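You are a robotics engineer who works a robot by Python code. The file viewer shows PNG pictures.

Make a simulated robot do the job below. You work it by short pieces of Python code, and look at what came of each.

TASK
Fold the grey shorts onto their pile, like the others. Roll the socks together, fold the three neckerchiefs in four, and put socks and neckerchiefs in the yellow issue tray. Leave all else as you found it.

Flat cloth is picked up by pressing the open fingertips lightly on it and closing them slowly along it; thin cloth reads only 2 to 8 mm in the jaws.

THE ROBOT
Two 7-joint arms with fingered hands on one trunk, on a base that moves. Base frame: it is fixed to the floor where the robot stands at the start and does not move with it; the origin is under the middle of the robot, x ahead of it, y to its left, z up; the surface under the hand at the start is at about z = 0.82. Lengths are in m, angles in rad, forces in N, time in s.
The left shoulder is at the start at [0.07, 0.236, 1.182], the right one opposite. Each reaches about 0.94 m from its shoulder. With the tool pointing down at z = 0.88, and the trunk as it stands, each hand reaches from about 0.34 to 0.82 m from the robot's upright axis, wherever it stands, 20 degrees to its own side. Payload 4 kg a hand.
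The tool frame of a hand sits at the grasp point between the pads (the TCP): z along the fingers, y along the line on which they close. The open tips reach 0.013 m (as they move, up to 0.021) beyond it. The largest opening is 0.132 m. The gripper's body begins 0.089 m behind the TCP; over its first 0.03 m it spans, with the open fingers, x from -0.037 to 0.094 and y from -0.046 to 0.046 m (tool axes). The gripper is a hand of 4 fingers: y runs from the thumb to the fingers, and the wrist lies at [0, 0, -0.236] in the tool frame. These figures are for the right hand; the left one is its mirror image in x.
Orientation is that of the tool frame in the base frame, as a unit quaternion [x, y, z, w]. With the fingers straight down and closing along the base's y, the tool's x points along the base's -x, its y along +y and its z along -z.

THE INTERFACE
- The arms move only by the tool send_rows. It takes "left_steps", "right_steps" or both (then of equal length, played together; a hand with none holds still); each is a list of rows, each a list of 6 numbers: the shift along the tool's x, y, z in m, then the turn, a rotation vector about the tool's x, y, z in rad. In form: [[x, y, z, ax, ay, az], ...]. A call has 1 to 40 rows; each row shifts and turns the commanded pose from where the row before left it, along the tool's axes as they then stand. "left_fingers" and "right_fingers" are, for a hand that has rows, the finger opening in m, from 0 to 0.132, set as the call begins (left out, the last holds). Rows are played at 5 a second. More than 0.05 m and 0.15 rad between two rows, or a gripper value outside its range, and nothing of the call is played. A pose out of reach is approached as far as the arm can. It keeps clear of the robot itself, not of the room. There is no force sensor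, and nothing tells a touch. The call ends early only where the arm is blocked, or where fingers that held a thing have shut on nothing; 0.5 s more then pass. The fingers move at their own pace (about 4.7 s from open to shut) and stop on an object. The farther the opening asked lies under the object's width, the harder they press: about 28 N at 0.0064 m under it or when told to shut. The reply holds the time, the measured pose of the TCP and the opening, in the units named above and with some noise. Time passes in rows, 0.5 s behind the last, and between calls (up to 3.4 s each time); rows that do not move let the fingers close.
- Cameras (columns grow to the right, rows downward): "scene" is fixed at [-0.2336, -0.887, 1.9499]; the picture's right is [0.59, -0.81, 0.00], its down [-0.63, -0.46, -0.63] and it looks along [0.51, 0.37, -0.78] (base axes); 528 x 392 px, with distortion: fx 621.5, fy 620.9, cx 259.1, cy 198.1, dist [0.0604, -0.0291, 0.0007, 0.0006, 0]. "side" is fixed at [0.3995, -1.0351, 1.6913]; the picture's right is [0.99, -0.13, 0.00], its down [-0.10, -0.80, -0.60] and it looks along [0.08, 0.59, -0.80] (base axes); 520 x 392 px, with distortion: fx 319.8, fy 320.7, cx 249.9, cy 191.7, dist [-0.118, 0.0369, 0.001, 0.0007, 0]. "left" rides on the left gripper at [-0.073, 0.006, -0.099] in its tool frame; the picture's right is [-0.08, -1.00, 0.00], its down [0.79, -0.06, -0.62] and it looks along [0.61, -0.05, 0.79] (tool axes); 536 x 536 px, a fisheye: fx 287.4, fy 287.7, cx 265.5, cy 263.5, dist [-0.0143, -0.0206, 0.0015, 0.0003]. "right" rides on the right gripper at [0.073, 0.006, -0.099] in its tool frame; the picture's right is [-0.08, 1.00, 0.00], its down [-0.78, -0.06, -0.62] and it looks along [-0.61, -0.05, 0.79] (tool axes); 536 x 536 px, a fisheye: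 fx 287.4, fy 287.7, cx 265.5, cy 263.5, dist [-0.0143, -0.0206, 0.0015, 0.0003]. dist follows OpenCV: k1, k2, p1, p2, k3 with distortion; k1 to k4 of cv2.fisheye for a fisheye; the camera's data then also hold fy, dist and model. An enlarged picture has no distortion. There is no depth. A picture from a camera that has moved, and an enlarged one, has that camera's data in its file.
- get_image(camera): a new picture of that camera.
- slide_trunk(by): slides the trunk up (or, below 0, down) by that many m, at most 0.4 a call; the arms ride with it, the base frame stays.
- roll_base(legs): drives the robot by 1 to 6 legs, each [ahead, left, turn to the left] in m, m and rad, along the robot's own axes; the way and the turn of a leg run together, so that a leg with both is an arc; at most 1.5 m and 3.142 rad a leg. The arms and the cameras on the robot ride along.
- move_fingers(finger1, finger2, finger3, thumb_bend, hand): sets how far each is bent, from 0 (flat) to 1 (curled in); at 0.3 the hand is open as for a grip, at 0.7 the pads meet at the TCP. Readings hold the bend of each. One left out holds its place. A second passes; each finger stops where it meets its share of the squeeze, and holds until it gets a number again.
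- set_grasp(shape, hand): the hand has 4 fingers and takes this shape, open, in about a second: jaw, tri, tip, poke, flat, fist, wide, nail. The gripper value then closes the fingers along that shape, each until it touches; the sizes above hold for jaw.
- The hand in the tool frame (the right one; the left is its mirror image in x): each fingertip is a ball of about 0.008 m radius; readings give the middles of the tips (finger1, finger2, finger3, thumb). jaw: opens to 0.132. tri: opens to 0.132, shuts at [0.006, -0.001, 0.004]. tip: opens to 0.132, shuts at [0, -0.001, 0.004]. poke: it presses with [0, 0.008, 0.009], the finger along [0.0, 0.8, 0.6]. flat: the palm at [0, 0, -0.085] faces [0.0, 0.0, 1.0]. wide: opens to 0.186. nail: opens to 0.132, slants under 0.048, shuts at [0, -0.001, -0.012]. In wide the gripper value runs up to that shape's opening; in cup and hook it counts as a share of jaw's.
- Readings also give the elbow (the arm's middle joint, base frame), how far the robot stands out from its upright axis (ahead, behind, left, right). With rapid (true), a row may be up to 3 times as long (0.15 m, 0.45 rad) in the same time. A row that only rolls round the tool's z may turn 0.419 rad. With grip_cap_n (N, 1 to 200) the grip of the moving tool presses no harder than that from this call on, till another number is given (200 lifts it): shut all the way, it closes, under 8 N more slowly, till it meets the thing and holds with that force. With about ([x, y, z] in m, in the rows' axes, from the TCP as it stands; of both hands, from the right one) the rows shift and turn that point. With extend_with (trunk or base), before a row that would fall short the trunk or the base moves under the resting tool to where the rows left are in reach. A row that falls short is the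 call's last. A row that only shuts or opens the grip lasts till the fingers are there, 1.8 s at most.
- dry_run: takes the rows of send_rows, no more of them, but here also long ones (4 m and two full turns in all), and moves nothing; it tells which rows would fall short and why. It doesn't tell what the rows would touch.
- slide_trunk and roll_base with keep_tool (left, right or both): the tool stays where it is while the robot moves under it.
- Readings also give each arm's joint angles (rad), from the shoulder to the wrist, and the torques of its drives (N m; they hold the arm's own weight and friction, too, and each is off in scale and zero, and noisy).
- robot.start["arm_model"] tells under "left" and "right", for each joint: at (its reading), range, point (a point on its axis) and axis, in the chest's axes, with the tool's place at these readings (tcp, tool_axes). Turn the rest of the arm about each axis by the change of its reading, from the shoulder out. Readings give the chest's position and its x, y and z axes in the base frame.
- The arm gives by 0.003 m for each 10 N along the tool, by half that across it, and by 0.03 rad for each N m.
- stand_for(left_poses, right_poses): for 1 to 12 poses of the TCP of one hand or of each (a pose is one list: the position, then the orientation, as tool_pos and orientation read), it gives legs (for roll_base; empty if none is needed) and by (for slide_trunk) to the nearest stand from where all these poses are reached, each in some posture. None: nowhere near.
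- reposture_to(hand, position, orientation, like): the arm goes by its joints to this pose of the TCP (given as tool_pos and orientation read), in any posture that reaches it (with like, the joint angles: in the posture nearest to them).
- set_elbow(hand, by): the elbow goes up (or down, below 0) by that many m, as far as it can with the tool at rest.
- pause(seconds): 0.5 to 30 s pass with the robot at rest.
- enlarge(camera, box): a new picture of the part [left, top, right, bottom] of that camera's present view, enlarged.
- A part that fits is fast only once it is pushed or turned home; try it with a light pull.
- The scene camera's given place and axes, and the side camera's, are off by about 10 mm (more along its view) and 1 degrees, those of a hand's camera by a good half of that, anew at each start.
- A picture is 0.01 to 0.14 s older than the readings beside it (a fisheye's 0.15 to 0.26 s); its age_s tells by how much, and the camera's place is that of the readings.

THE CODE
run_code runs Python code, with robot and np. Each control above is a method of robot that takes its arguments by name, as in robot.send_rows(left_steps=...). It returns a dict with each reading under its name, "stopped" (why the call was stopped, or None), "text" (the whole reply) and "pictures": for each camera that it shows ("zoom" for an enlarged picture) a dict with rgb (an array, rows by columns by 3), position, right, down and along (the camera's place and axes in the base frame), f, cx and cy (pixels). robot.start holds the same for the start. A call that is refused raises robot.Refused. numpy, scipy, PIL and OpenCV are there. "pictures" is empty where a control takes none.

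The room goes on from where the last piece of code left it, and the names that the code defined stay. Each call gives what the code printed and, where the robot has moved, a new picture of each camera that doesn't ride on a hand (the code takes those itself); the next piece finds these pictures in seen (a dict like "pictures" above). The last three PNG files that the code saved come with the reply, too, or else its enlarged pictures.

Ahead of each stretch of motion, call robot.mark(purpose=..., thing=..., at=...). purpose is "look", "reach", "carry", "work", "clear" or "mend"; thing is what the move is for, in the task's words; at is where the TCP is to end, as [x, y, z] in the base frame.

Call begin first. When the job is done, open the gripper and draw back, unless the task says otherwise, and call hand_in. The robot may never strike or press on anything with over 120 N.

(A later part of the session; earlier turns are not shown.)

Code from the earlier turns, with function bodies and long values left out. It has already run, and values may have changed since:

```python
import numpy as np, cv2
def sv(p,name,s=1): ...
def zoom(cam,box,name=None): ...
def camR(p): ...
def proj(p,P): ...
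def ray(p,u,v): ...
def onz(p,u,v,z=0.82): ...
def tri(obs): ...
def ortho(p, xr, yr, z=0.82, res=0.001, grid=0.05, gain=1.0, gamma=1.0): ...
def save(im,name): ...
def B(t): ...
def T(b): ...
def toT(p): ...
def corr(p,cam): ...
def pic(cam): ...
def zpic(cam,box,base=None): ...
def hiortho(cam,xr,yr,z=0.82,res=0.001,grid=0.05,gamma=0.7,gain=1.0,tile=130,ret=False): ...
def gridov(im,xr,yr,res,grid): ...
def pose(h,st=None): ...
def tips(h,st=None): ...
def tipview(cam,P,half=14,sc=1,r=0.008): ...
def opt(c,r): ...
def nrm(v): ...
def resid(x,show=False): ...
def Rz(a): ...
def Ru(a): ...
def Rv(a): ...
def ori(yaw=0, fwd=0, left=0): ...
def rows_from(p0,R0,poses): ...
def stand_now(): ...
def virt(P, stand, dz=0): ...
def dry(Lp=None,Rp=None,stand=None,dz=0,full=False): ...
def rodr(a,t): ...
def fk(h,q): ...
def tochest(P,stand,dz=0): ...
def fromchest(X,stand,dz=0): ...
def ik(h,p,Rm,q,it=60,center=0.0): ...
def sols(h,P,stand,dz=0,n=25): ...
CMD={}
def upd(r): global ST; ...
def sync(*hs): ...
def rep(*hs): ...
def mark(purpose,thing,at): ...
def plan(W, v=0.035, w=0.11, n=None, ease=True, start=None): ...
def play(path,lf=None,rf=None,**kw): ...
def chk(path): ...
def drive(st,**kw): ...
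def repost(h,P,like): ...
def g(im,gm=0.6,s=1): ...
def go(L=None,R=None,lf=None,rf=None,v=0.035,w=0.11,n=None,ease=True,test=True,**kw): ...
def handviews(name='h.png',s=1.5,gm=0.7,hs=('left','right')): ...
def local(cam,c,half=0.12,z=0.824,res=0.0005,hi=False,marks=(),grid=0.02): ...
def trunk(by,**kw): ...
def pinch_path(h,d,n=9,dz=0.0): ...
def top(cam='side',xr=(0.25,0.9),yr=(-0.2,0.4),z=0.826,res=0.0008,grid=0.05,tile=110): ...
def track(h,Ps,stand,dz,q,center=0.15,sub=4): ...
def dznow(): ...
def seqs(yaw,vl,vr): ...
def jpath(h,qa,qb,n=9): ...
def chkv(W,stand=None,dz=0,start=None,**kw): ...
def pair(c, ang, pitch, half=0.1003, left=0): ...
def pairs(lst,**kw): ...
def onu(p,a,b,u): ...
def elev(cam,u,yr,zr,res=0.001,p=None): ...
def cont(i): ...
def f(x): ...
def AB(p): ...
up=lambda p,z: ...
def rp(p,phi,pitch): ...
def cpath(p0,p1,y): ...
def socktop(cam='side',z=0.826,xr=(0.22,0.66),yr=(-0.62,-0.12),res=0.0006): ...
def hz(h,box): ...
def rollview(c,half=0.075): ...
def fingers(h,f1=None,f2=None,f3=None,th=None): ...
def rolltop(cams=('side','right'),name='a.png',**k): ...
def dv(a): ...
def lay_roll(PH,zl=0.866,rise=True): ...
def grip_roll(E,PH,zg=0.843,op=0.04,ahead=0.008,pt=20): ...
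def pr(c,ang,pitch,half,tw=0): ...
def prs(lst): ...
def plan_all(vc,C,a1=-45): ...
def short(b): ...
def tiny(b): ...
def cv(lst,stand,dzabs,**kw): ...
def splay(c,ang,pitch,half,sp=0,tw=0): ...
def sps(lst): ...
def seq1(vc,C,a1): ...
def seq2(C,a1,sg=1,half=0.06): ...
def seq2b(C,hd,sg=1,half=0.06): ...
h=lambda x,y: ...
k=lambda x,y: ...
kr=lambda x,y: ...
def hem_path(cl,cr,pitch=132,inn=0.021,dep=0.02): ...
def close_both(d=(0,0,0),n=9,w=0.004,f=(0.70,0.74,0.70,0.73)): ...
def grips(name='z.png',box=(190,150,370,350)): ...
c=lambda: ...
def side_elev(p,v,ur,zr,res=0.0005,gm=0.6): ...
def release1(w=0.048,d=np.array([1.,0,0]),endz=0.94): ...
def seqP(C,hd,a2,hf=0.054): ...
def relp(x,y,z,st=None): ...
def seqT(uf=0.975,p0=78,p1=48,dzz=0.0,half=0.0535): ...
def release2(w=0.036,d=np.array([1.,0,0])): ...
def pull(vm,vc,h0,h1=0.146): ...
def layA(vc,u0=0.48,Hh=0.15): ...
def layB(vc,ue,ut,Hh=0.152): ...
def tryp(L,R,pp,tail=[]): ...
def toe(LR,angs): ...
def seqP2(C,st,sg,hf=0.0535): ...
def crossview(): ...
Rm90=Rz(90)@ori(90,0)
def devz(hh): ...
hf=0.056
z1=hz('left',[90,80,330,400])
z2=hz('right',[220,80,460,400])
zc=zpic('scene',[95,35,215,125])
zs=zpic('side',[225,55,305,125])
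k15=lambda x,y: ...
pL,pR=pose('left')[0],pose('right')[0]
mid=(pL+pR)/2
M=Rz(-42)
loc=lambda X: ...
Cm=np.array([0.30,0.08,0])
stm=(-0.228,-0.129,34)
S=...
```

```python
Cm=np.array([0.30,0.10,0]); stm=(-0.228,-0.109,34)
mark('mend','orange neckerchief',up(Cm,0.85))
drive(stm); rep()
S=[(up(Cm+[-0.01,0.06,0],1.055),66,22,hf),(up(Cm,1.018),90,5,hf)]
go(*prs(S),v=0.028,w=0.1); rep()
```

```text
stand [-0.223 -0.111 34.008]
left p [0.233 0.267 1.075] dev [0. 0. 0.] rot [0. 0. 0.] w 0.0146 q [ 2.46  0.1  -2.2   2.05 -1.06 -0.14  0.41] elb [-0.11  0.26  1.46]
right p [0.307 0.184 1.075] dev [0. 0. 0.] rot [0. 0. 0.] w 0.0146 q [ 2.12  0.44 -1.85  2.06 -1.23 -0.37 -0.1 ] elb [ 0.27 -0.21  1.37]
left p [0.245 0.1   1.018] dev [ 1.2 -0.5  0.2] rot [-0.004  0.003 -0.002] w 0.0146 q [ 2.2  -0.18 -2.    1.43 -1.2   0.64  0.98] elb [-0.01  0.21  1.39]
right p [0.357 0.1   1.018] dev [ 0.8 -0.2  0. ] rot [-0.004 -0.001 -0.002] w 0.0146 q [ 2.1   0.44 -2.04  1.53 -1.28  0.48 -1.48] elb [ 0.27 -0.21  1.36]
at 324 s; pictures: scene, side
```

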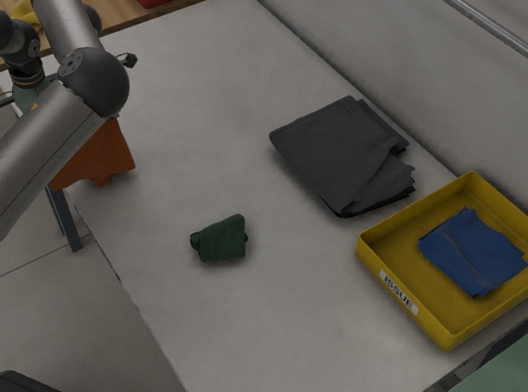

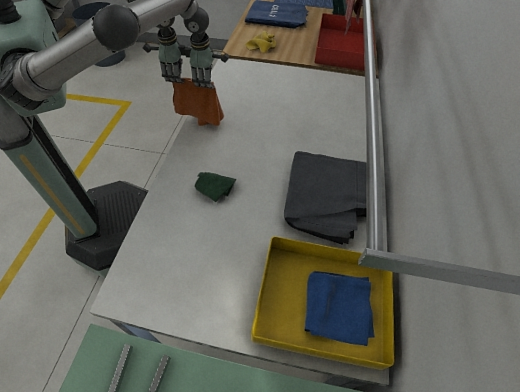

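```python
pl=pic('left'); prr=pic('right'); save(np.hstack([g(pl['rgb'],0.7,1.5),g(prr['rgb'],0.7,1.5)]),'h.png')
zc=zpic('scene',[0,60,150,200]); save(g(zc['rgb'],0.55,2),'b.png')
zs=zpic('side',[130,55,230,150]); save(g(zs['rgb'],0.7,2),'a.png')
```

```text
at 325 s; pictures: h.png, b.png, a.png
```

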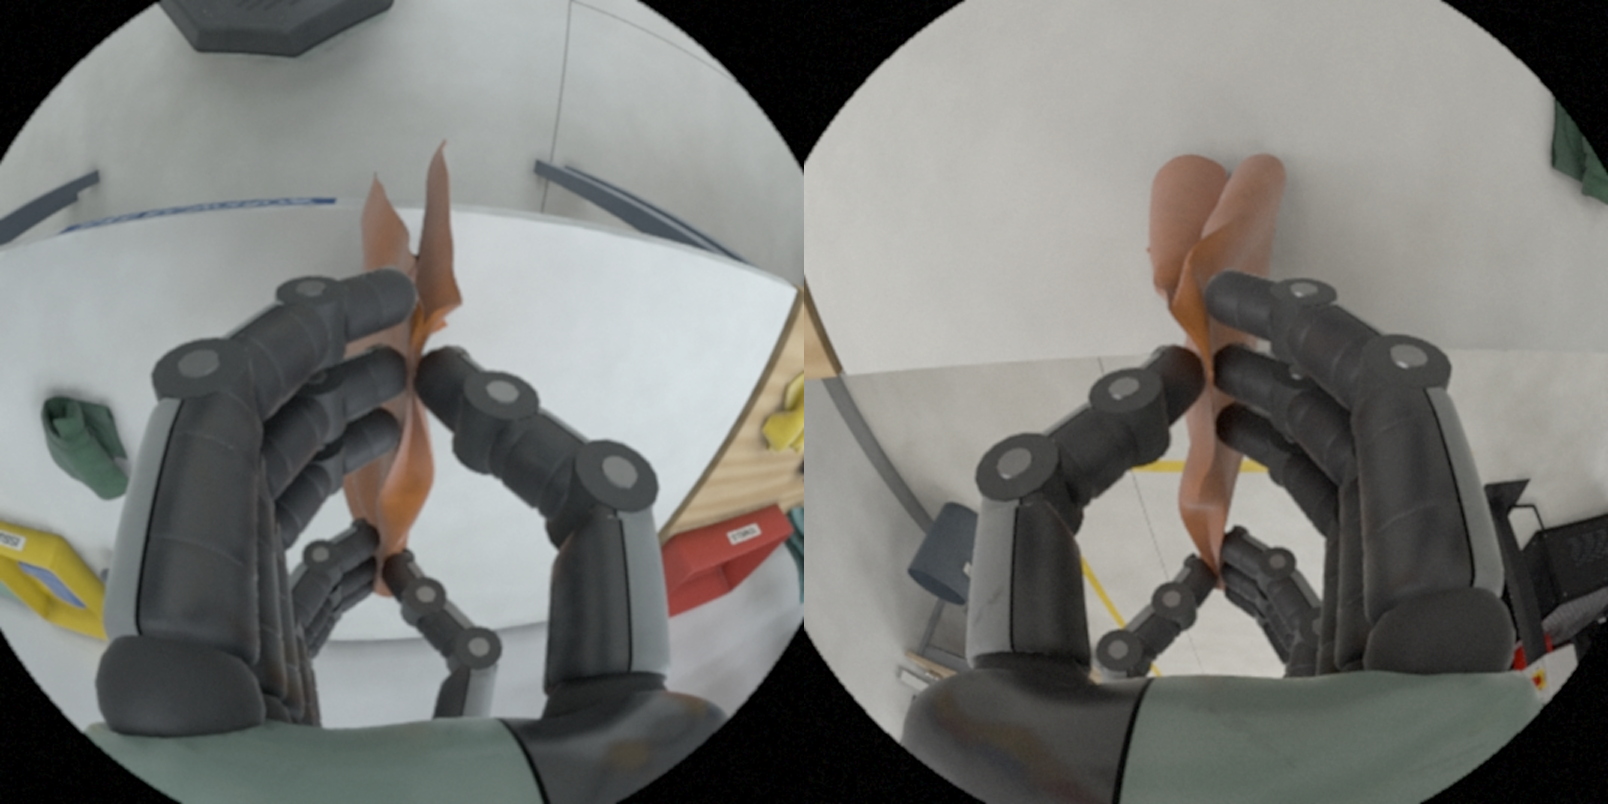

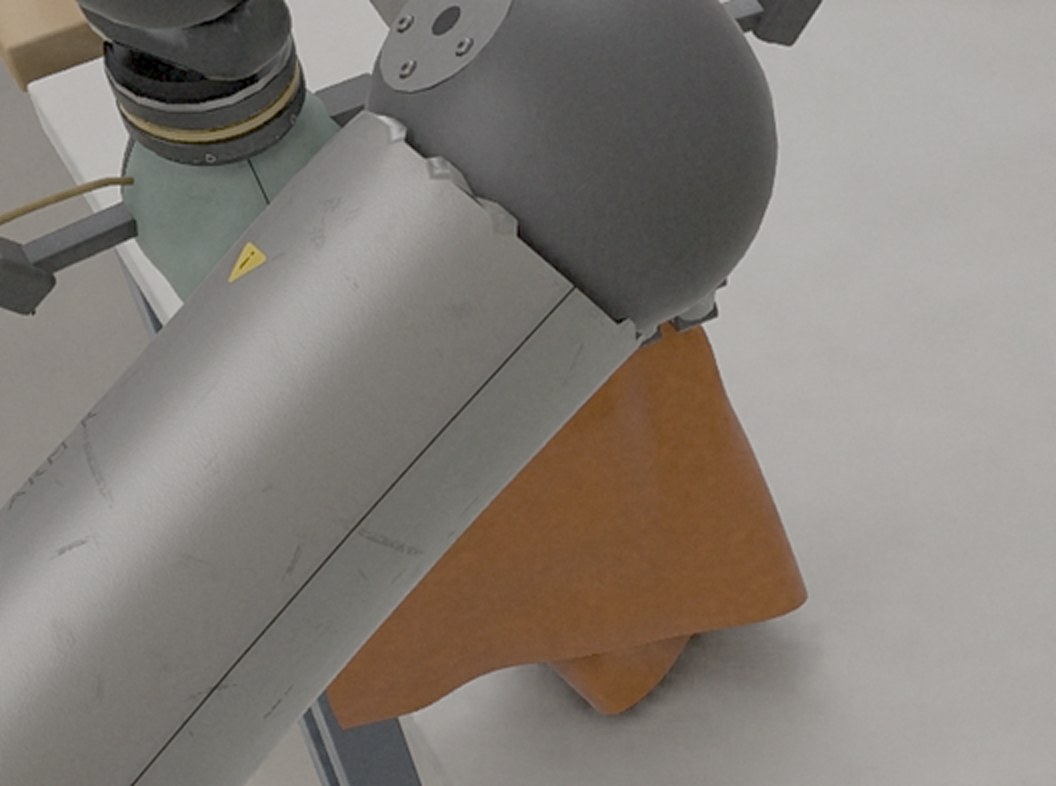

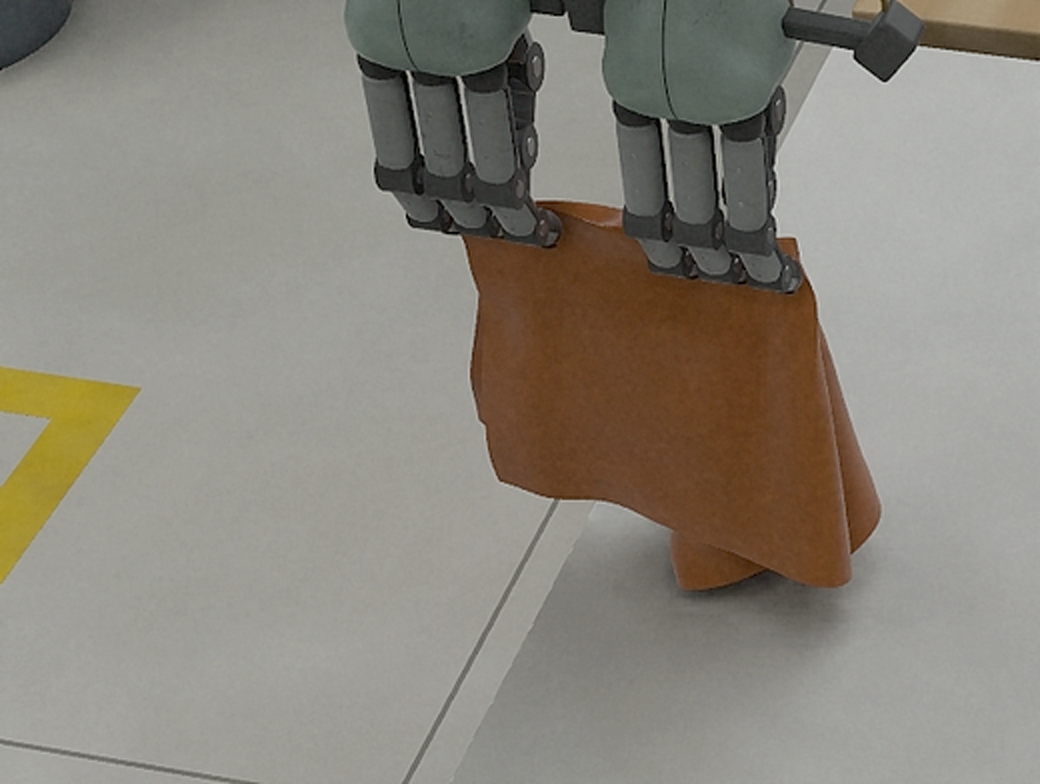

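```python
S=[(up(Cm+[0,0.004,0],0.992),90,3,hf),(up(Cm+[0,0.025,0],0.979),90,0,hf),(up(Cm+[0,0.045,0],0.974),90,0,hf)]
go(*prs(S),v=0.014,w=0.1); handviews('h1.png')
S=[(up(Cm+[0,0.03,0],0.963),90,0,hf),(up(Cm+[0,0.015,0],0.948),90,0,hf)]
go(*prs(S),v=0.012,w=0.1); rep(); handviews()
zc=zpic('scene',[0,60,170,220]); save(g(zc['rgb'],0.55,1.6),'b.png')
```

```text
left p [0.245 0.115 0.948] dev [ 1.  -0.4  0.3] rot [ 0.002  0.    -0.003] w 0.0146 q [ 2.06 -0.1  -2.06  1.48 -1.06  0.53  1.  ] elb [-0.01  0.25  1.36]
right p [0.357 0.114 0.948] dev [ 1.  -0.6  0.1] rot [-0.     0.002 -0.001] w 0.0146 q [ 1.98  0.33 -2.09  1.42 -1.25  0.43 -1.48] elb [ 0.28 -0.16  1.33]
at 329 s; pictures: scene, side, h1.png, h.png, b.png
```

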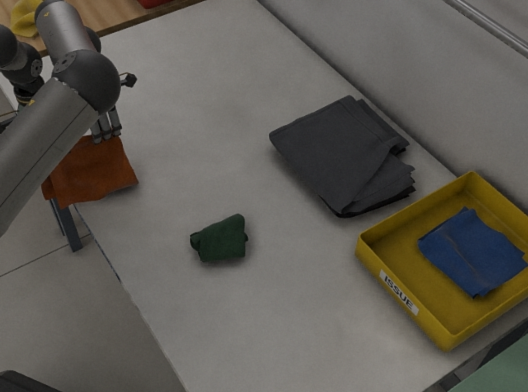

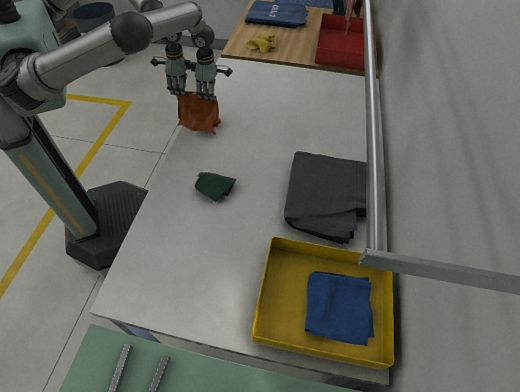

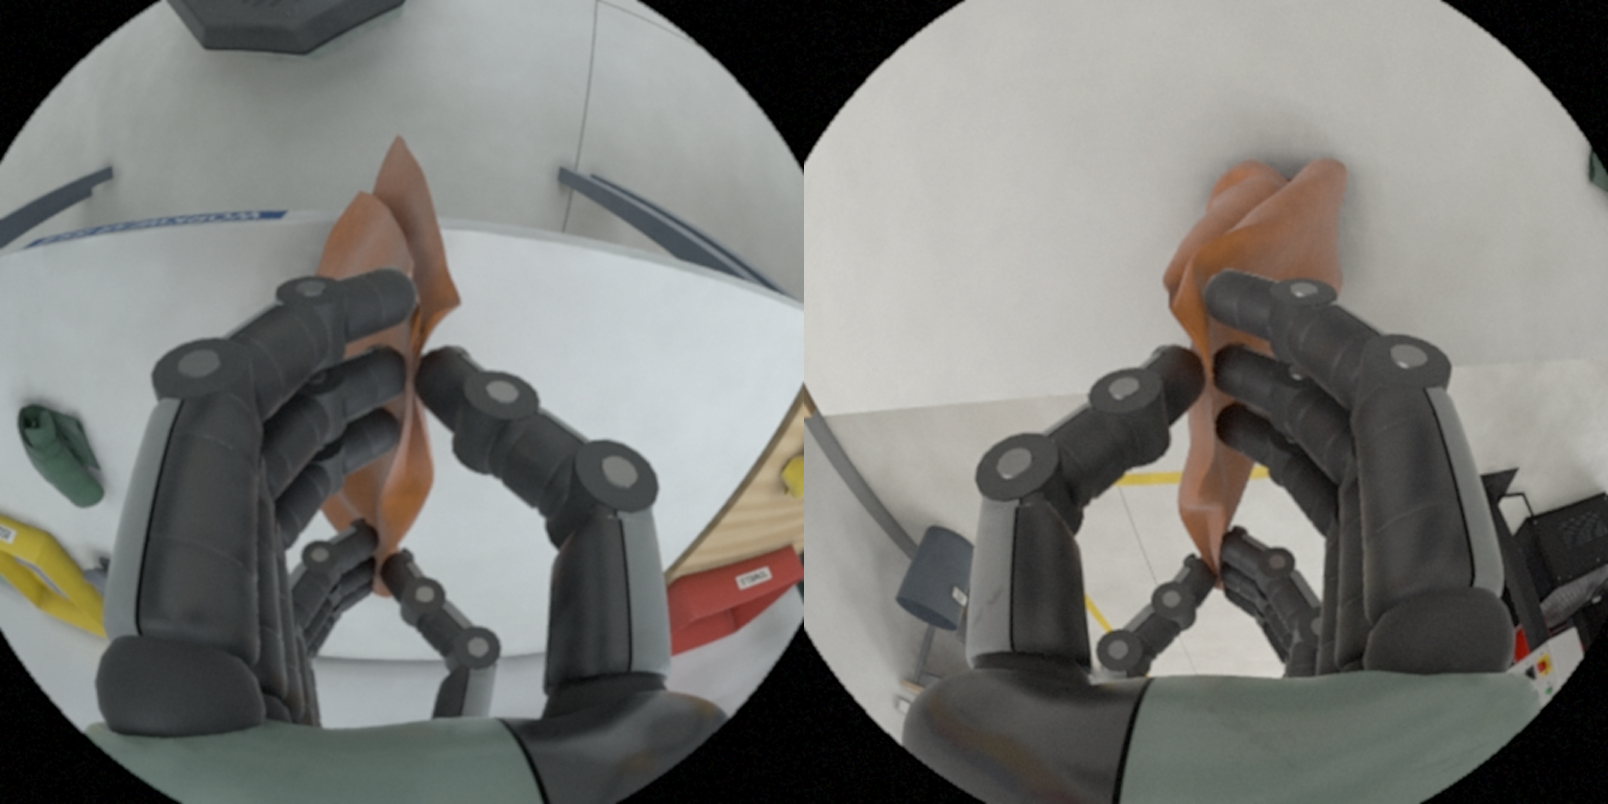

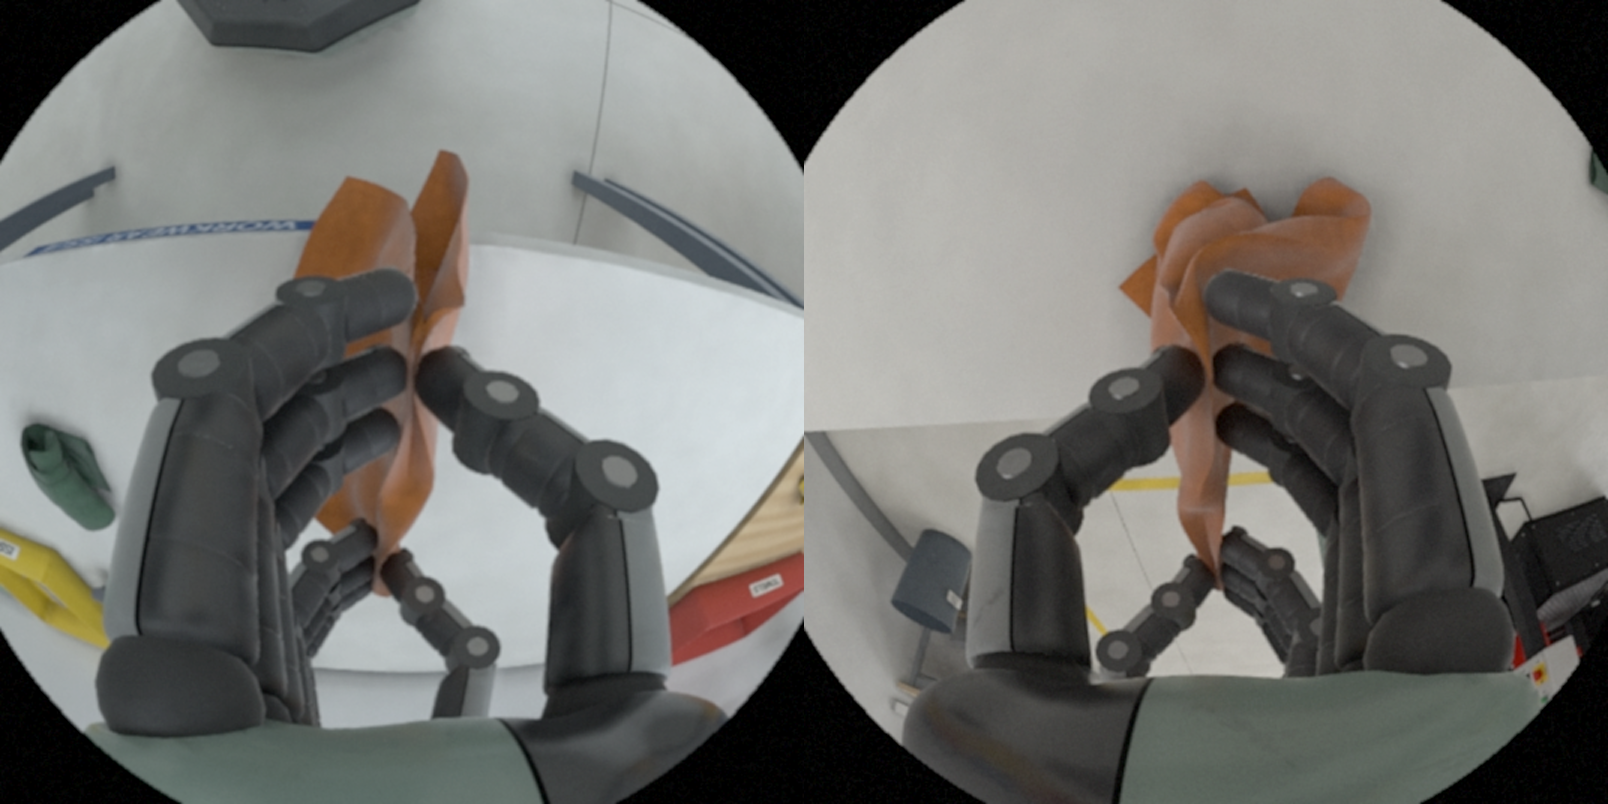

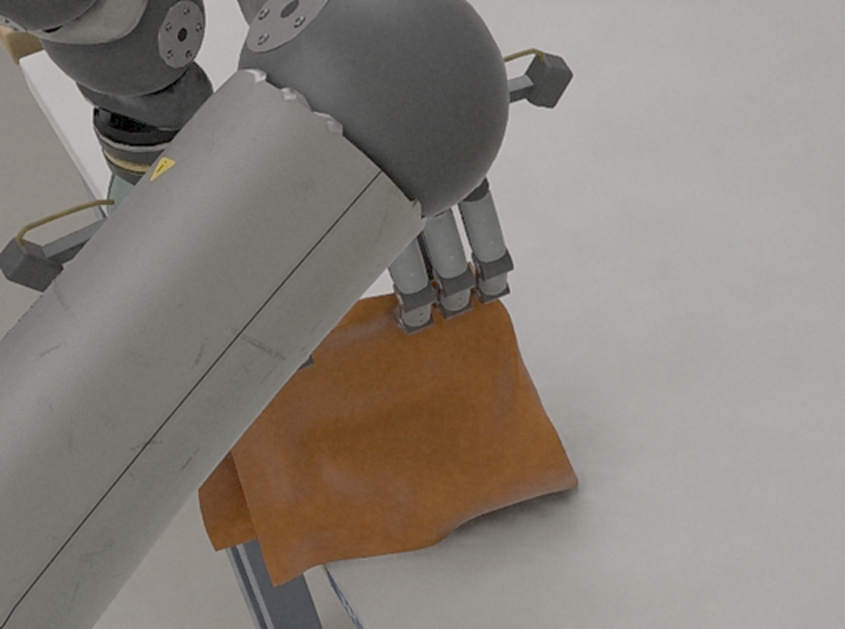

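```python
def Ltilt(t): return Rv(-t)@Rm90     # fingers tilt toward +u
for st in ((-0.42,0.12,0),(-0.46,0.12,0),(-0.44,0.06,8),(-0.40,0.0,15)):
  for t in (0,20):
    for ang,pt in ((0,85),(15,85)):
        Lh=((0.243,0.155,0.925),Ltilt(t))
        R=[rp((0.25,-0.02,0.98),45,20),rp((0.16,0.0,0.90),ang,60),rp((0.17,0.06,0.815),ang,pt),rp((0.224,0.075,0.82),ang,pt),rp((0.22,0.06,0.90),ang,75),rp((0.22,-0.08,0.85),ang,75)]
        L=[Lh]*4+[((0.235,0.17,0.99),Ltilt(t)),((0.235,0.07,0.85),Ltilt(t))]
        print(st,t,ang,tiny(chkv({'left':L,'right':R},stand=st,v=0.045,w=0.14)))
```

```text
(-0.42, 0.12, 0) 0 0 [('right', '28, 29, 30', 'joint 3 at its end', '0.017 m and 0.0 rad')]
(-0.42, 0.12, 0) 0 15 ['OK']
(-0.42, 0.12, 0) 20 0 [('right', '29, 30, 31', 'joint 3 at its end', '0.017 m and 0.0 rad')]
(-0.42, 0.12, 0) 20 15 ['OK']
(-0.46, 0.12, 0) 0 0 [('left', '7, 29, 30, 31', 'joint 3 at its end', '0.005 m and 0.035 rad'), ('right', '29', 'joint 3 at its end', '0.035 m and 0.0 rad')]
(-0.46, 0.12, 0) 0 15 [('left', '7, 27, 28, 29', 'joint 3 at its end', '0.005 m and 0.035 rad')]
(-0.46, 0.12, 0) 20 0 [('right', '29', 'joint 3 at its end', '0.035 m and 0.0 rad')]
(-0.46, 0.12, 0) 20 15 ['OK']
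(-0.44, 0.06, 8) 0 0 [('left', '29, 30', 'joint 2, 3 at its end', '0.049 m and 0.0 rad'), ('right', '18, 19, 20', 'joint 3, 5 at its end', '0.028 m and 0.105 rad')]
(-0.44, 0.06, 8) 0 15 [('left', '28, 29', 'joint 2, 3 at its end', '0.048 m and 0.0 rad')]
(-0.44, 0.06, 8) 20 0 [('right', '18, 19, 20', 'joint 3, 5 at its end', '0.028 m and 0.105 rad')]
(-0.44, 0.06, 8) 20 15 ['OK']
(-0.4, 0.0, 15) 0 0 [('left', '30', 'joint 2, 3 at its end', '0.011 m and 0.0 rad'), ('right', '17, 18, 19, 20', 'joint 3, 5 at its end', '0.019 m and 0.105 rad')]
(-0.4, 0.0, 15) 0 15 [('left', '28', 'joint 2, 3 at its end', '0.011 m and 0.0 rad'), ('right', '14, 15, 16, 17, 18', 'joint 5 at its end', '0.004 m and 0.035 rad')]
(-0.4, 0.0, 15) 20 0 [('right', '17, 18, 19, 20', 'joint 3, 5 at its end', '0.019 m and 0.105 rad')]
(-0.4, 0.0, 15) 20 15 [('right', '14, 15, 16, 17, 18', 'joint 5 at its end', '0.004 m and 0.035 rad')]
at 329 s; pictures: scene, side
```

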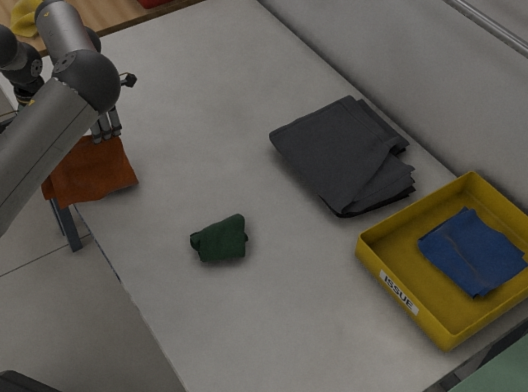

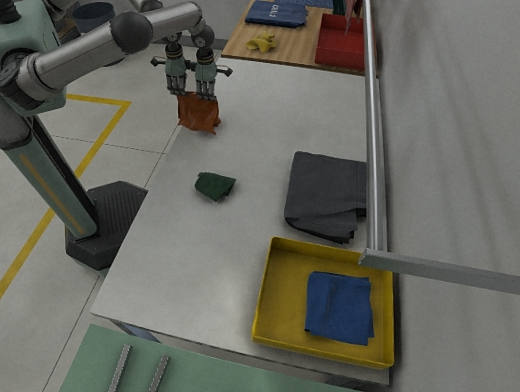

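```python
mark('mend','orange neckerchief',(0.243,0.145,0.925))
go([((0.243,0.145,0.925),Ltilt(0))],[((0.356,0.145,0.92),Rm90)],v=0.014)
pR=CMD['right'][0]
path={'right':[(pR+[0.001*i,0,0.002*i],Rm90) for i in range(1,6)]}
rest=plan({'right':[(pR+[0.012,-0.005,0.05],Rm90),rp((0.37,0.05,1.0),70,12),rp((0.33,-0.02,0.98),50,35)]},v=0.03,w=0.11,start={'right':path['right'][-1]})
path['right']+=rest['right']; b=chk(path); print(b); assert b==['every row is in reach']
play(path,None,0.05); rep()
handviews('h1.png')
r=drive((-0.43,0.15,0),keep_tool='left'); print([l for l in r['text'].split('\n') if 'short' in l or 'keep' in l]); rep(); handviews()
```

```text
['every row is in reach']
left p [0.244 0.145 0.925] dev [ 0.6 -0.4  0.1] rot [ 0.     0.    -0.003] w 0.0146 q [ 2.02 -0.05 -2.11  1.48 -1.04  0.49  0.95] elb [-0.01  0.26  1.34]
right p [ 0.331 -0.021  0.98 ] dev [ 0.8 -0.5 -0.1] rot [-0.001  0.001  0.002] w 0.0491 q [ 2.05  1.16 -1.97  2.4  -1.09 -0.33 -0.67] elb [ 0.26 -0.43  1.27]
stand [-0.432  0.153  0.261]
[]
left p [0.243 0.144 0.926] dev [0. 0. 0.] rot [0. 0. 0.] w 0.0146 q [ 1.83 -0.28 -2.42  0.66 -1.13  0.87  1.03] elb [-0.04  0.27  1.27]
right p [ 0.077 -0.084  0.98 ] dev [0. 0. 0.] rot [0. 0. 0.] w 0.0491 q [ 2.06  1.16 -1.97  2.4  -1.1  -0.33 -0.67] elb [-0.21 -0.39  1.27]
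at 341 s; pictures: scene, side, h1.png, h.png
```

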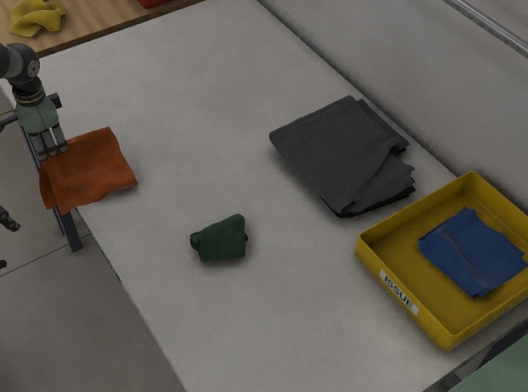

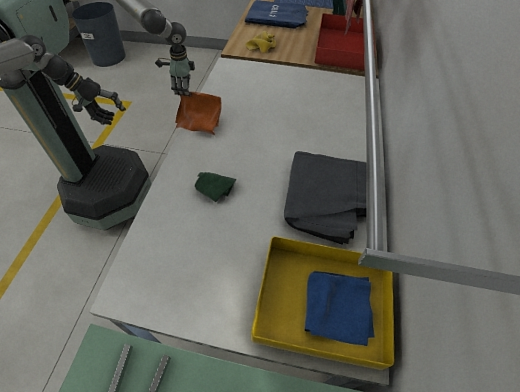

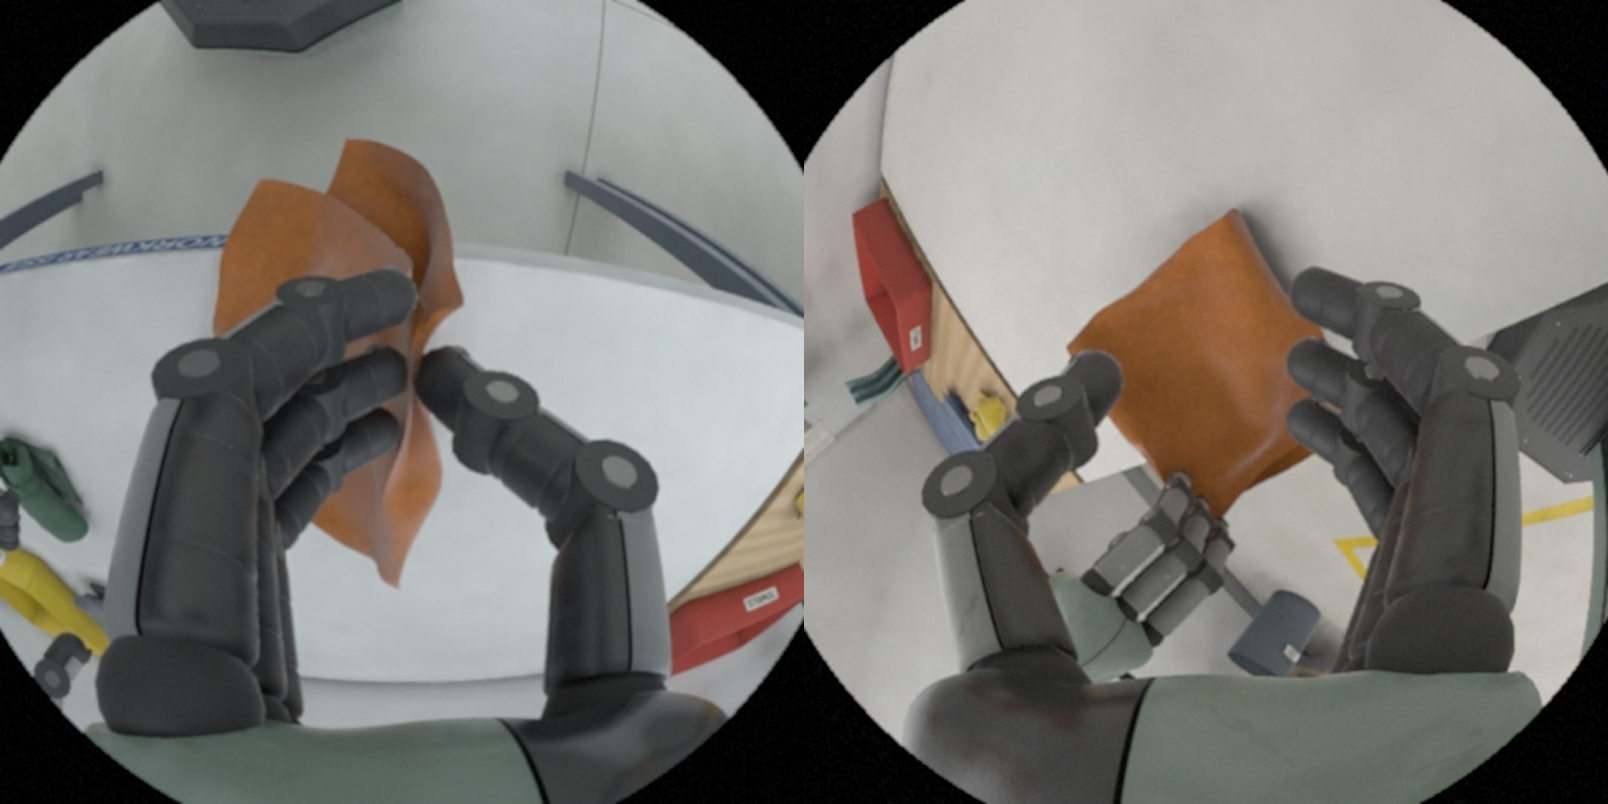

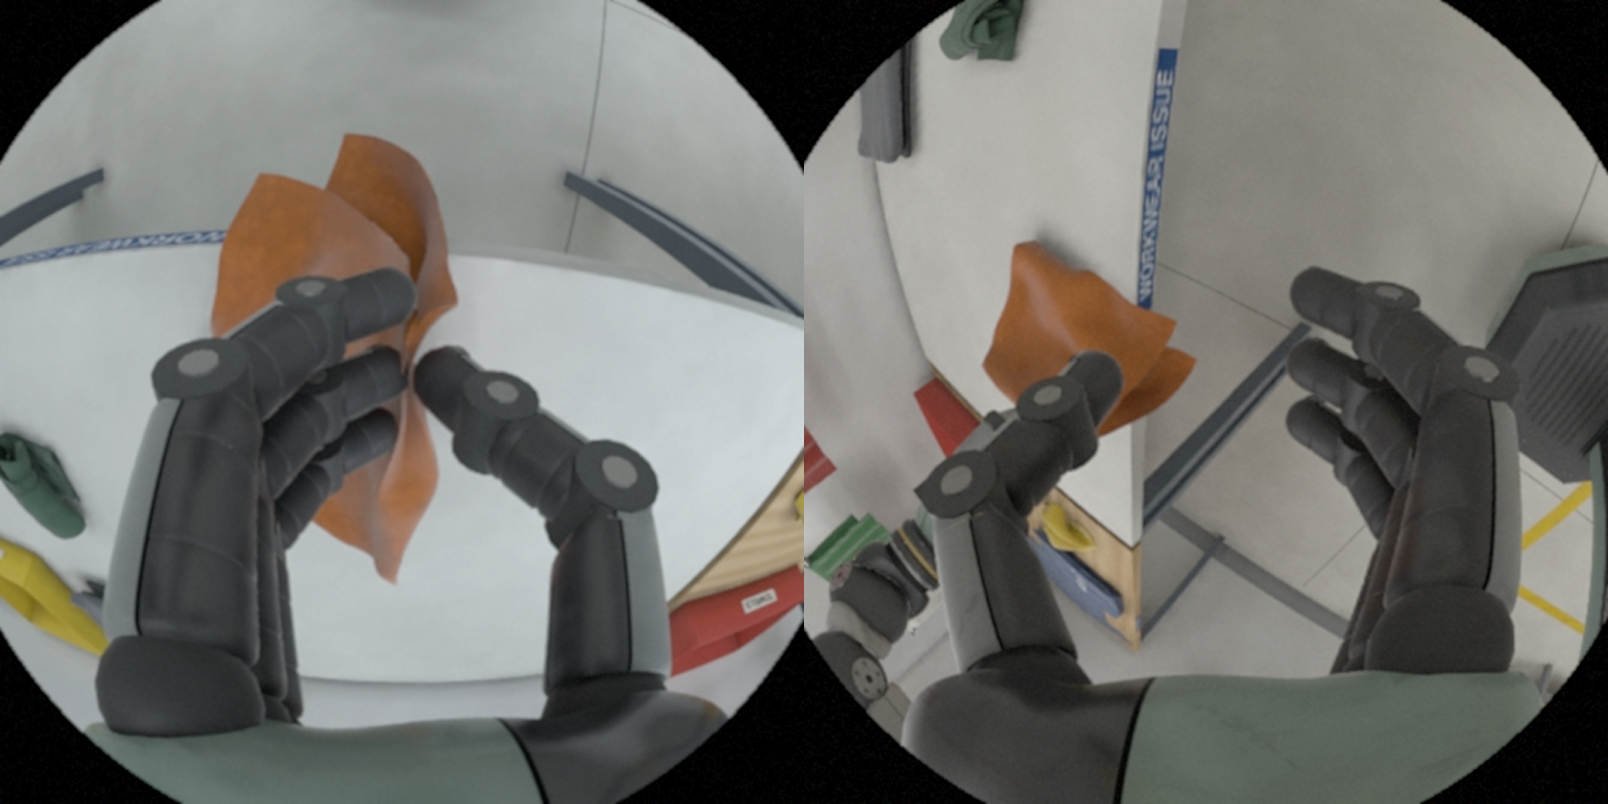

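```python
z1=hz('left',[190,150,370,330]); z2=hz('right',[90,130,300,340])
save(np.hstack([g(z1['rgb'],0.7,1.5),g(z2['rgb'],0.7,1.5)]),'z.png')
zc=zpic('scene',[10,100,160,225]); save(g(zc['rgb'],0.55,2),'b.png')
zs=zpic('side',[155,70,240,145]); save(g(zs['rgb'],0.7,2),'a.png')
pl=pic('left'); prr=pic('right')
print('rear',tri([(pl,*k(260,173)),(prr,*kr(1175,321))]),'front',tri([(pl,*k(344,134)),(prr,*kr(1196,359))]))
```

```text
rear (array([0.205, 0.068, 0.803]), [0.0011450450615700823, 0.0011450450615701486]) front (array([0.185, 0.109, 0.79 ]), [0.00016599921704411628, 0.00016599921704407638])
at 341 s; pictures: z.png, b.png, a.png
```

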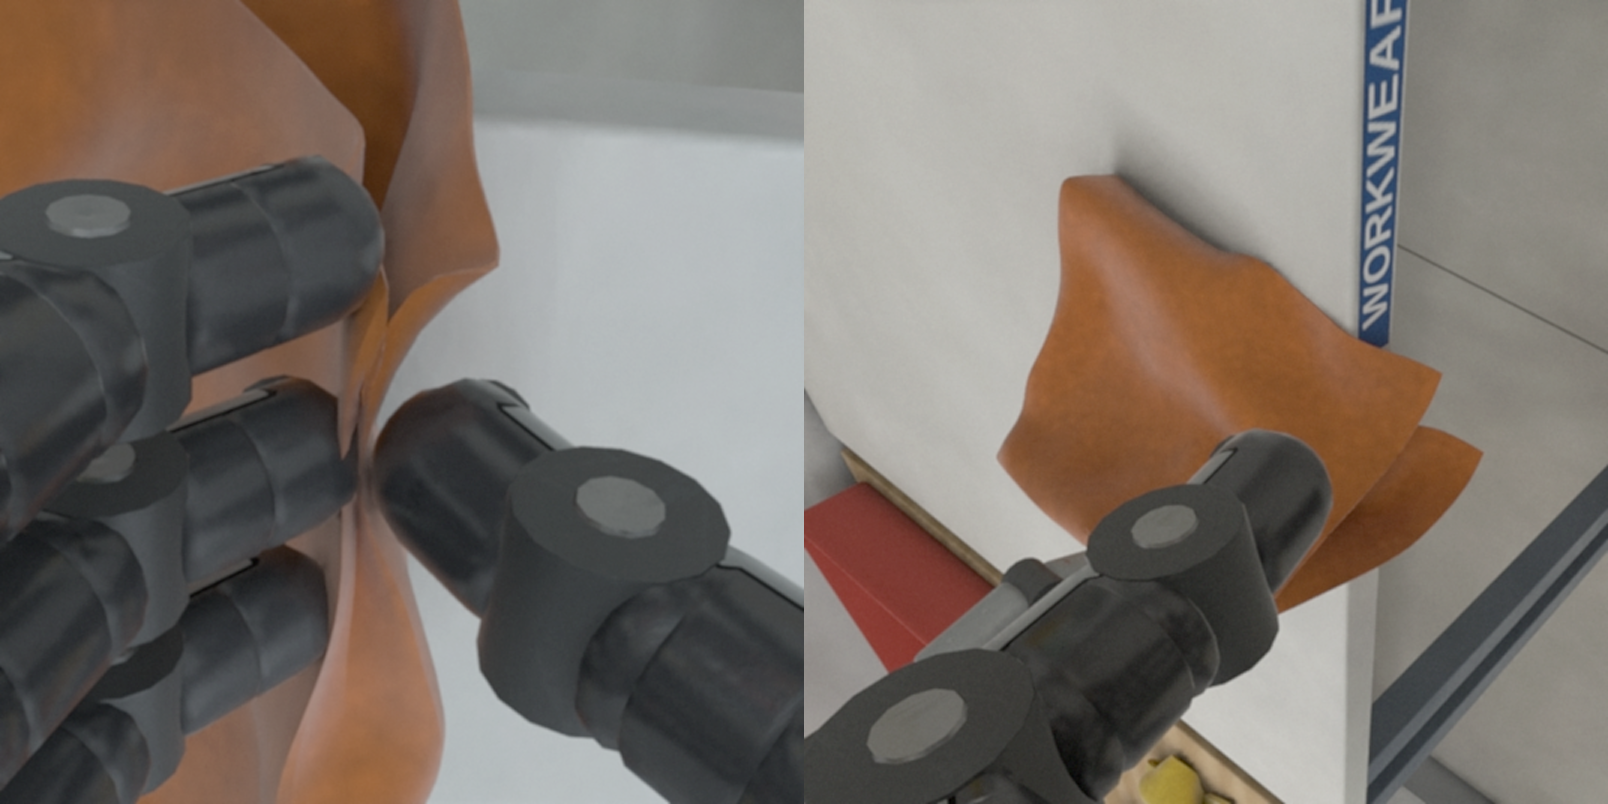

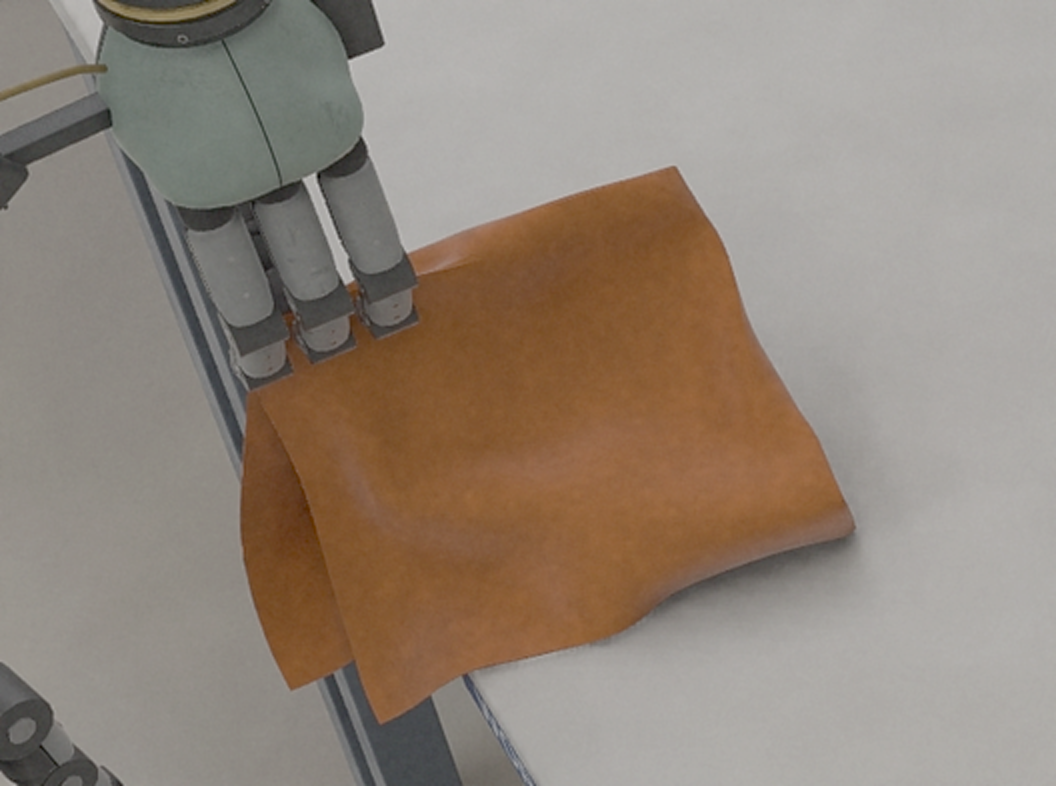

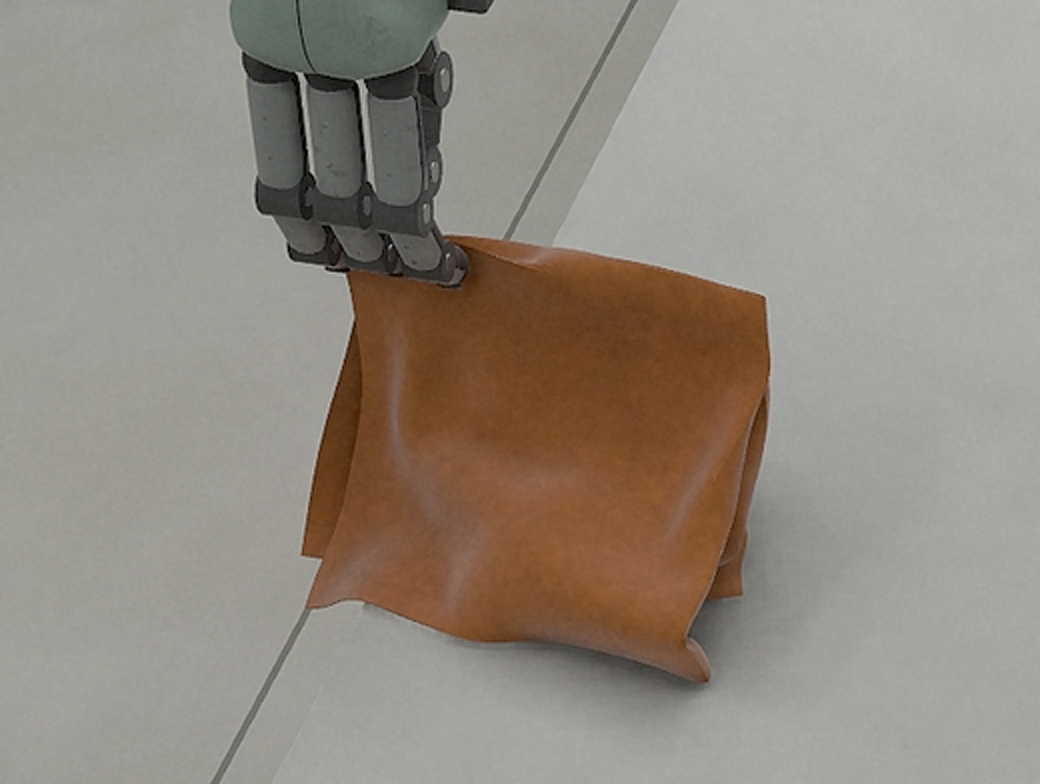

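```python
def rr(p,ang,pt,roll): return (np.asarray(p,float),Rz(ang)@Ru(roll)@ori(90,pt))
L=[((0.243,0.13,0.94),Ltilt(3)),((0.24,0.105,0.952),Ltilt(5))]
R=[rr((0.11,-0.04,0.89),15,62,20),rr((0.145,0.025,0.815),15,88,50)]
ext=[rr((0.22,0.055,0.825),15,88,55),rr((0.215,0.04,0.87),15,80,40)]
print(tiny(chkv({'left':L+[L[-1]]*2,'right':R+ext})))
mark('mend','orange neckerchief',R[-1][0])
go(L,R,None,0.034,v=0.03,w=0.11); rep()
pl=pic('left'); prr=pic('right'); save(np.hstack([g(pl['rgb'],0.7,1.5),g(prr['rgb'],0.7,1.5)]),'h.png')
zc=zpic('scene',[0,110,150,245]); save(g(zc['rgb'],0.55,2),'b.png')
```

```text
['OK']
left p [0.239 0.106 0.952] dev [-0.5  0.6  0.4] rot [-0.001  0.002  0.002] w 0.0146 q [ 1.89 -0.29 -2.29  0.74 -1.16  0.72  1.09] elb [-0.05  0.27  1.29]
right p [0.145 0.025 0.815] dev [ 0.1 -0.1 -0.5] rot [ 0.001  0.001 -0.001] w 0.0349 q [ 0.72  0.72 -1.92  1.74  1.24 -0.37 -1.5 ] elb [-0.18 -0.29  0.99]
at 345 s; pictures: scene, side, h.png, b.png
```

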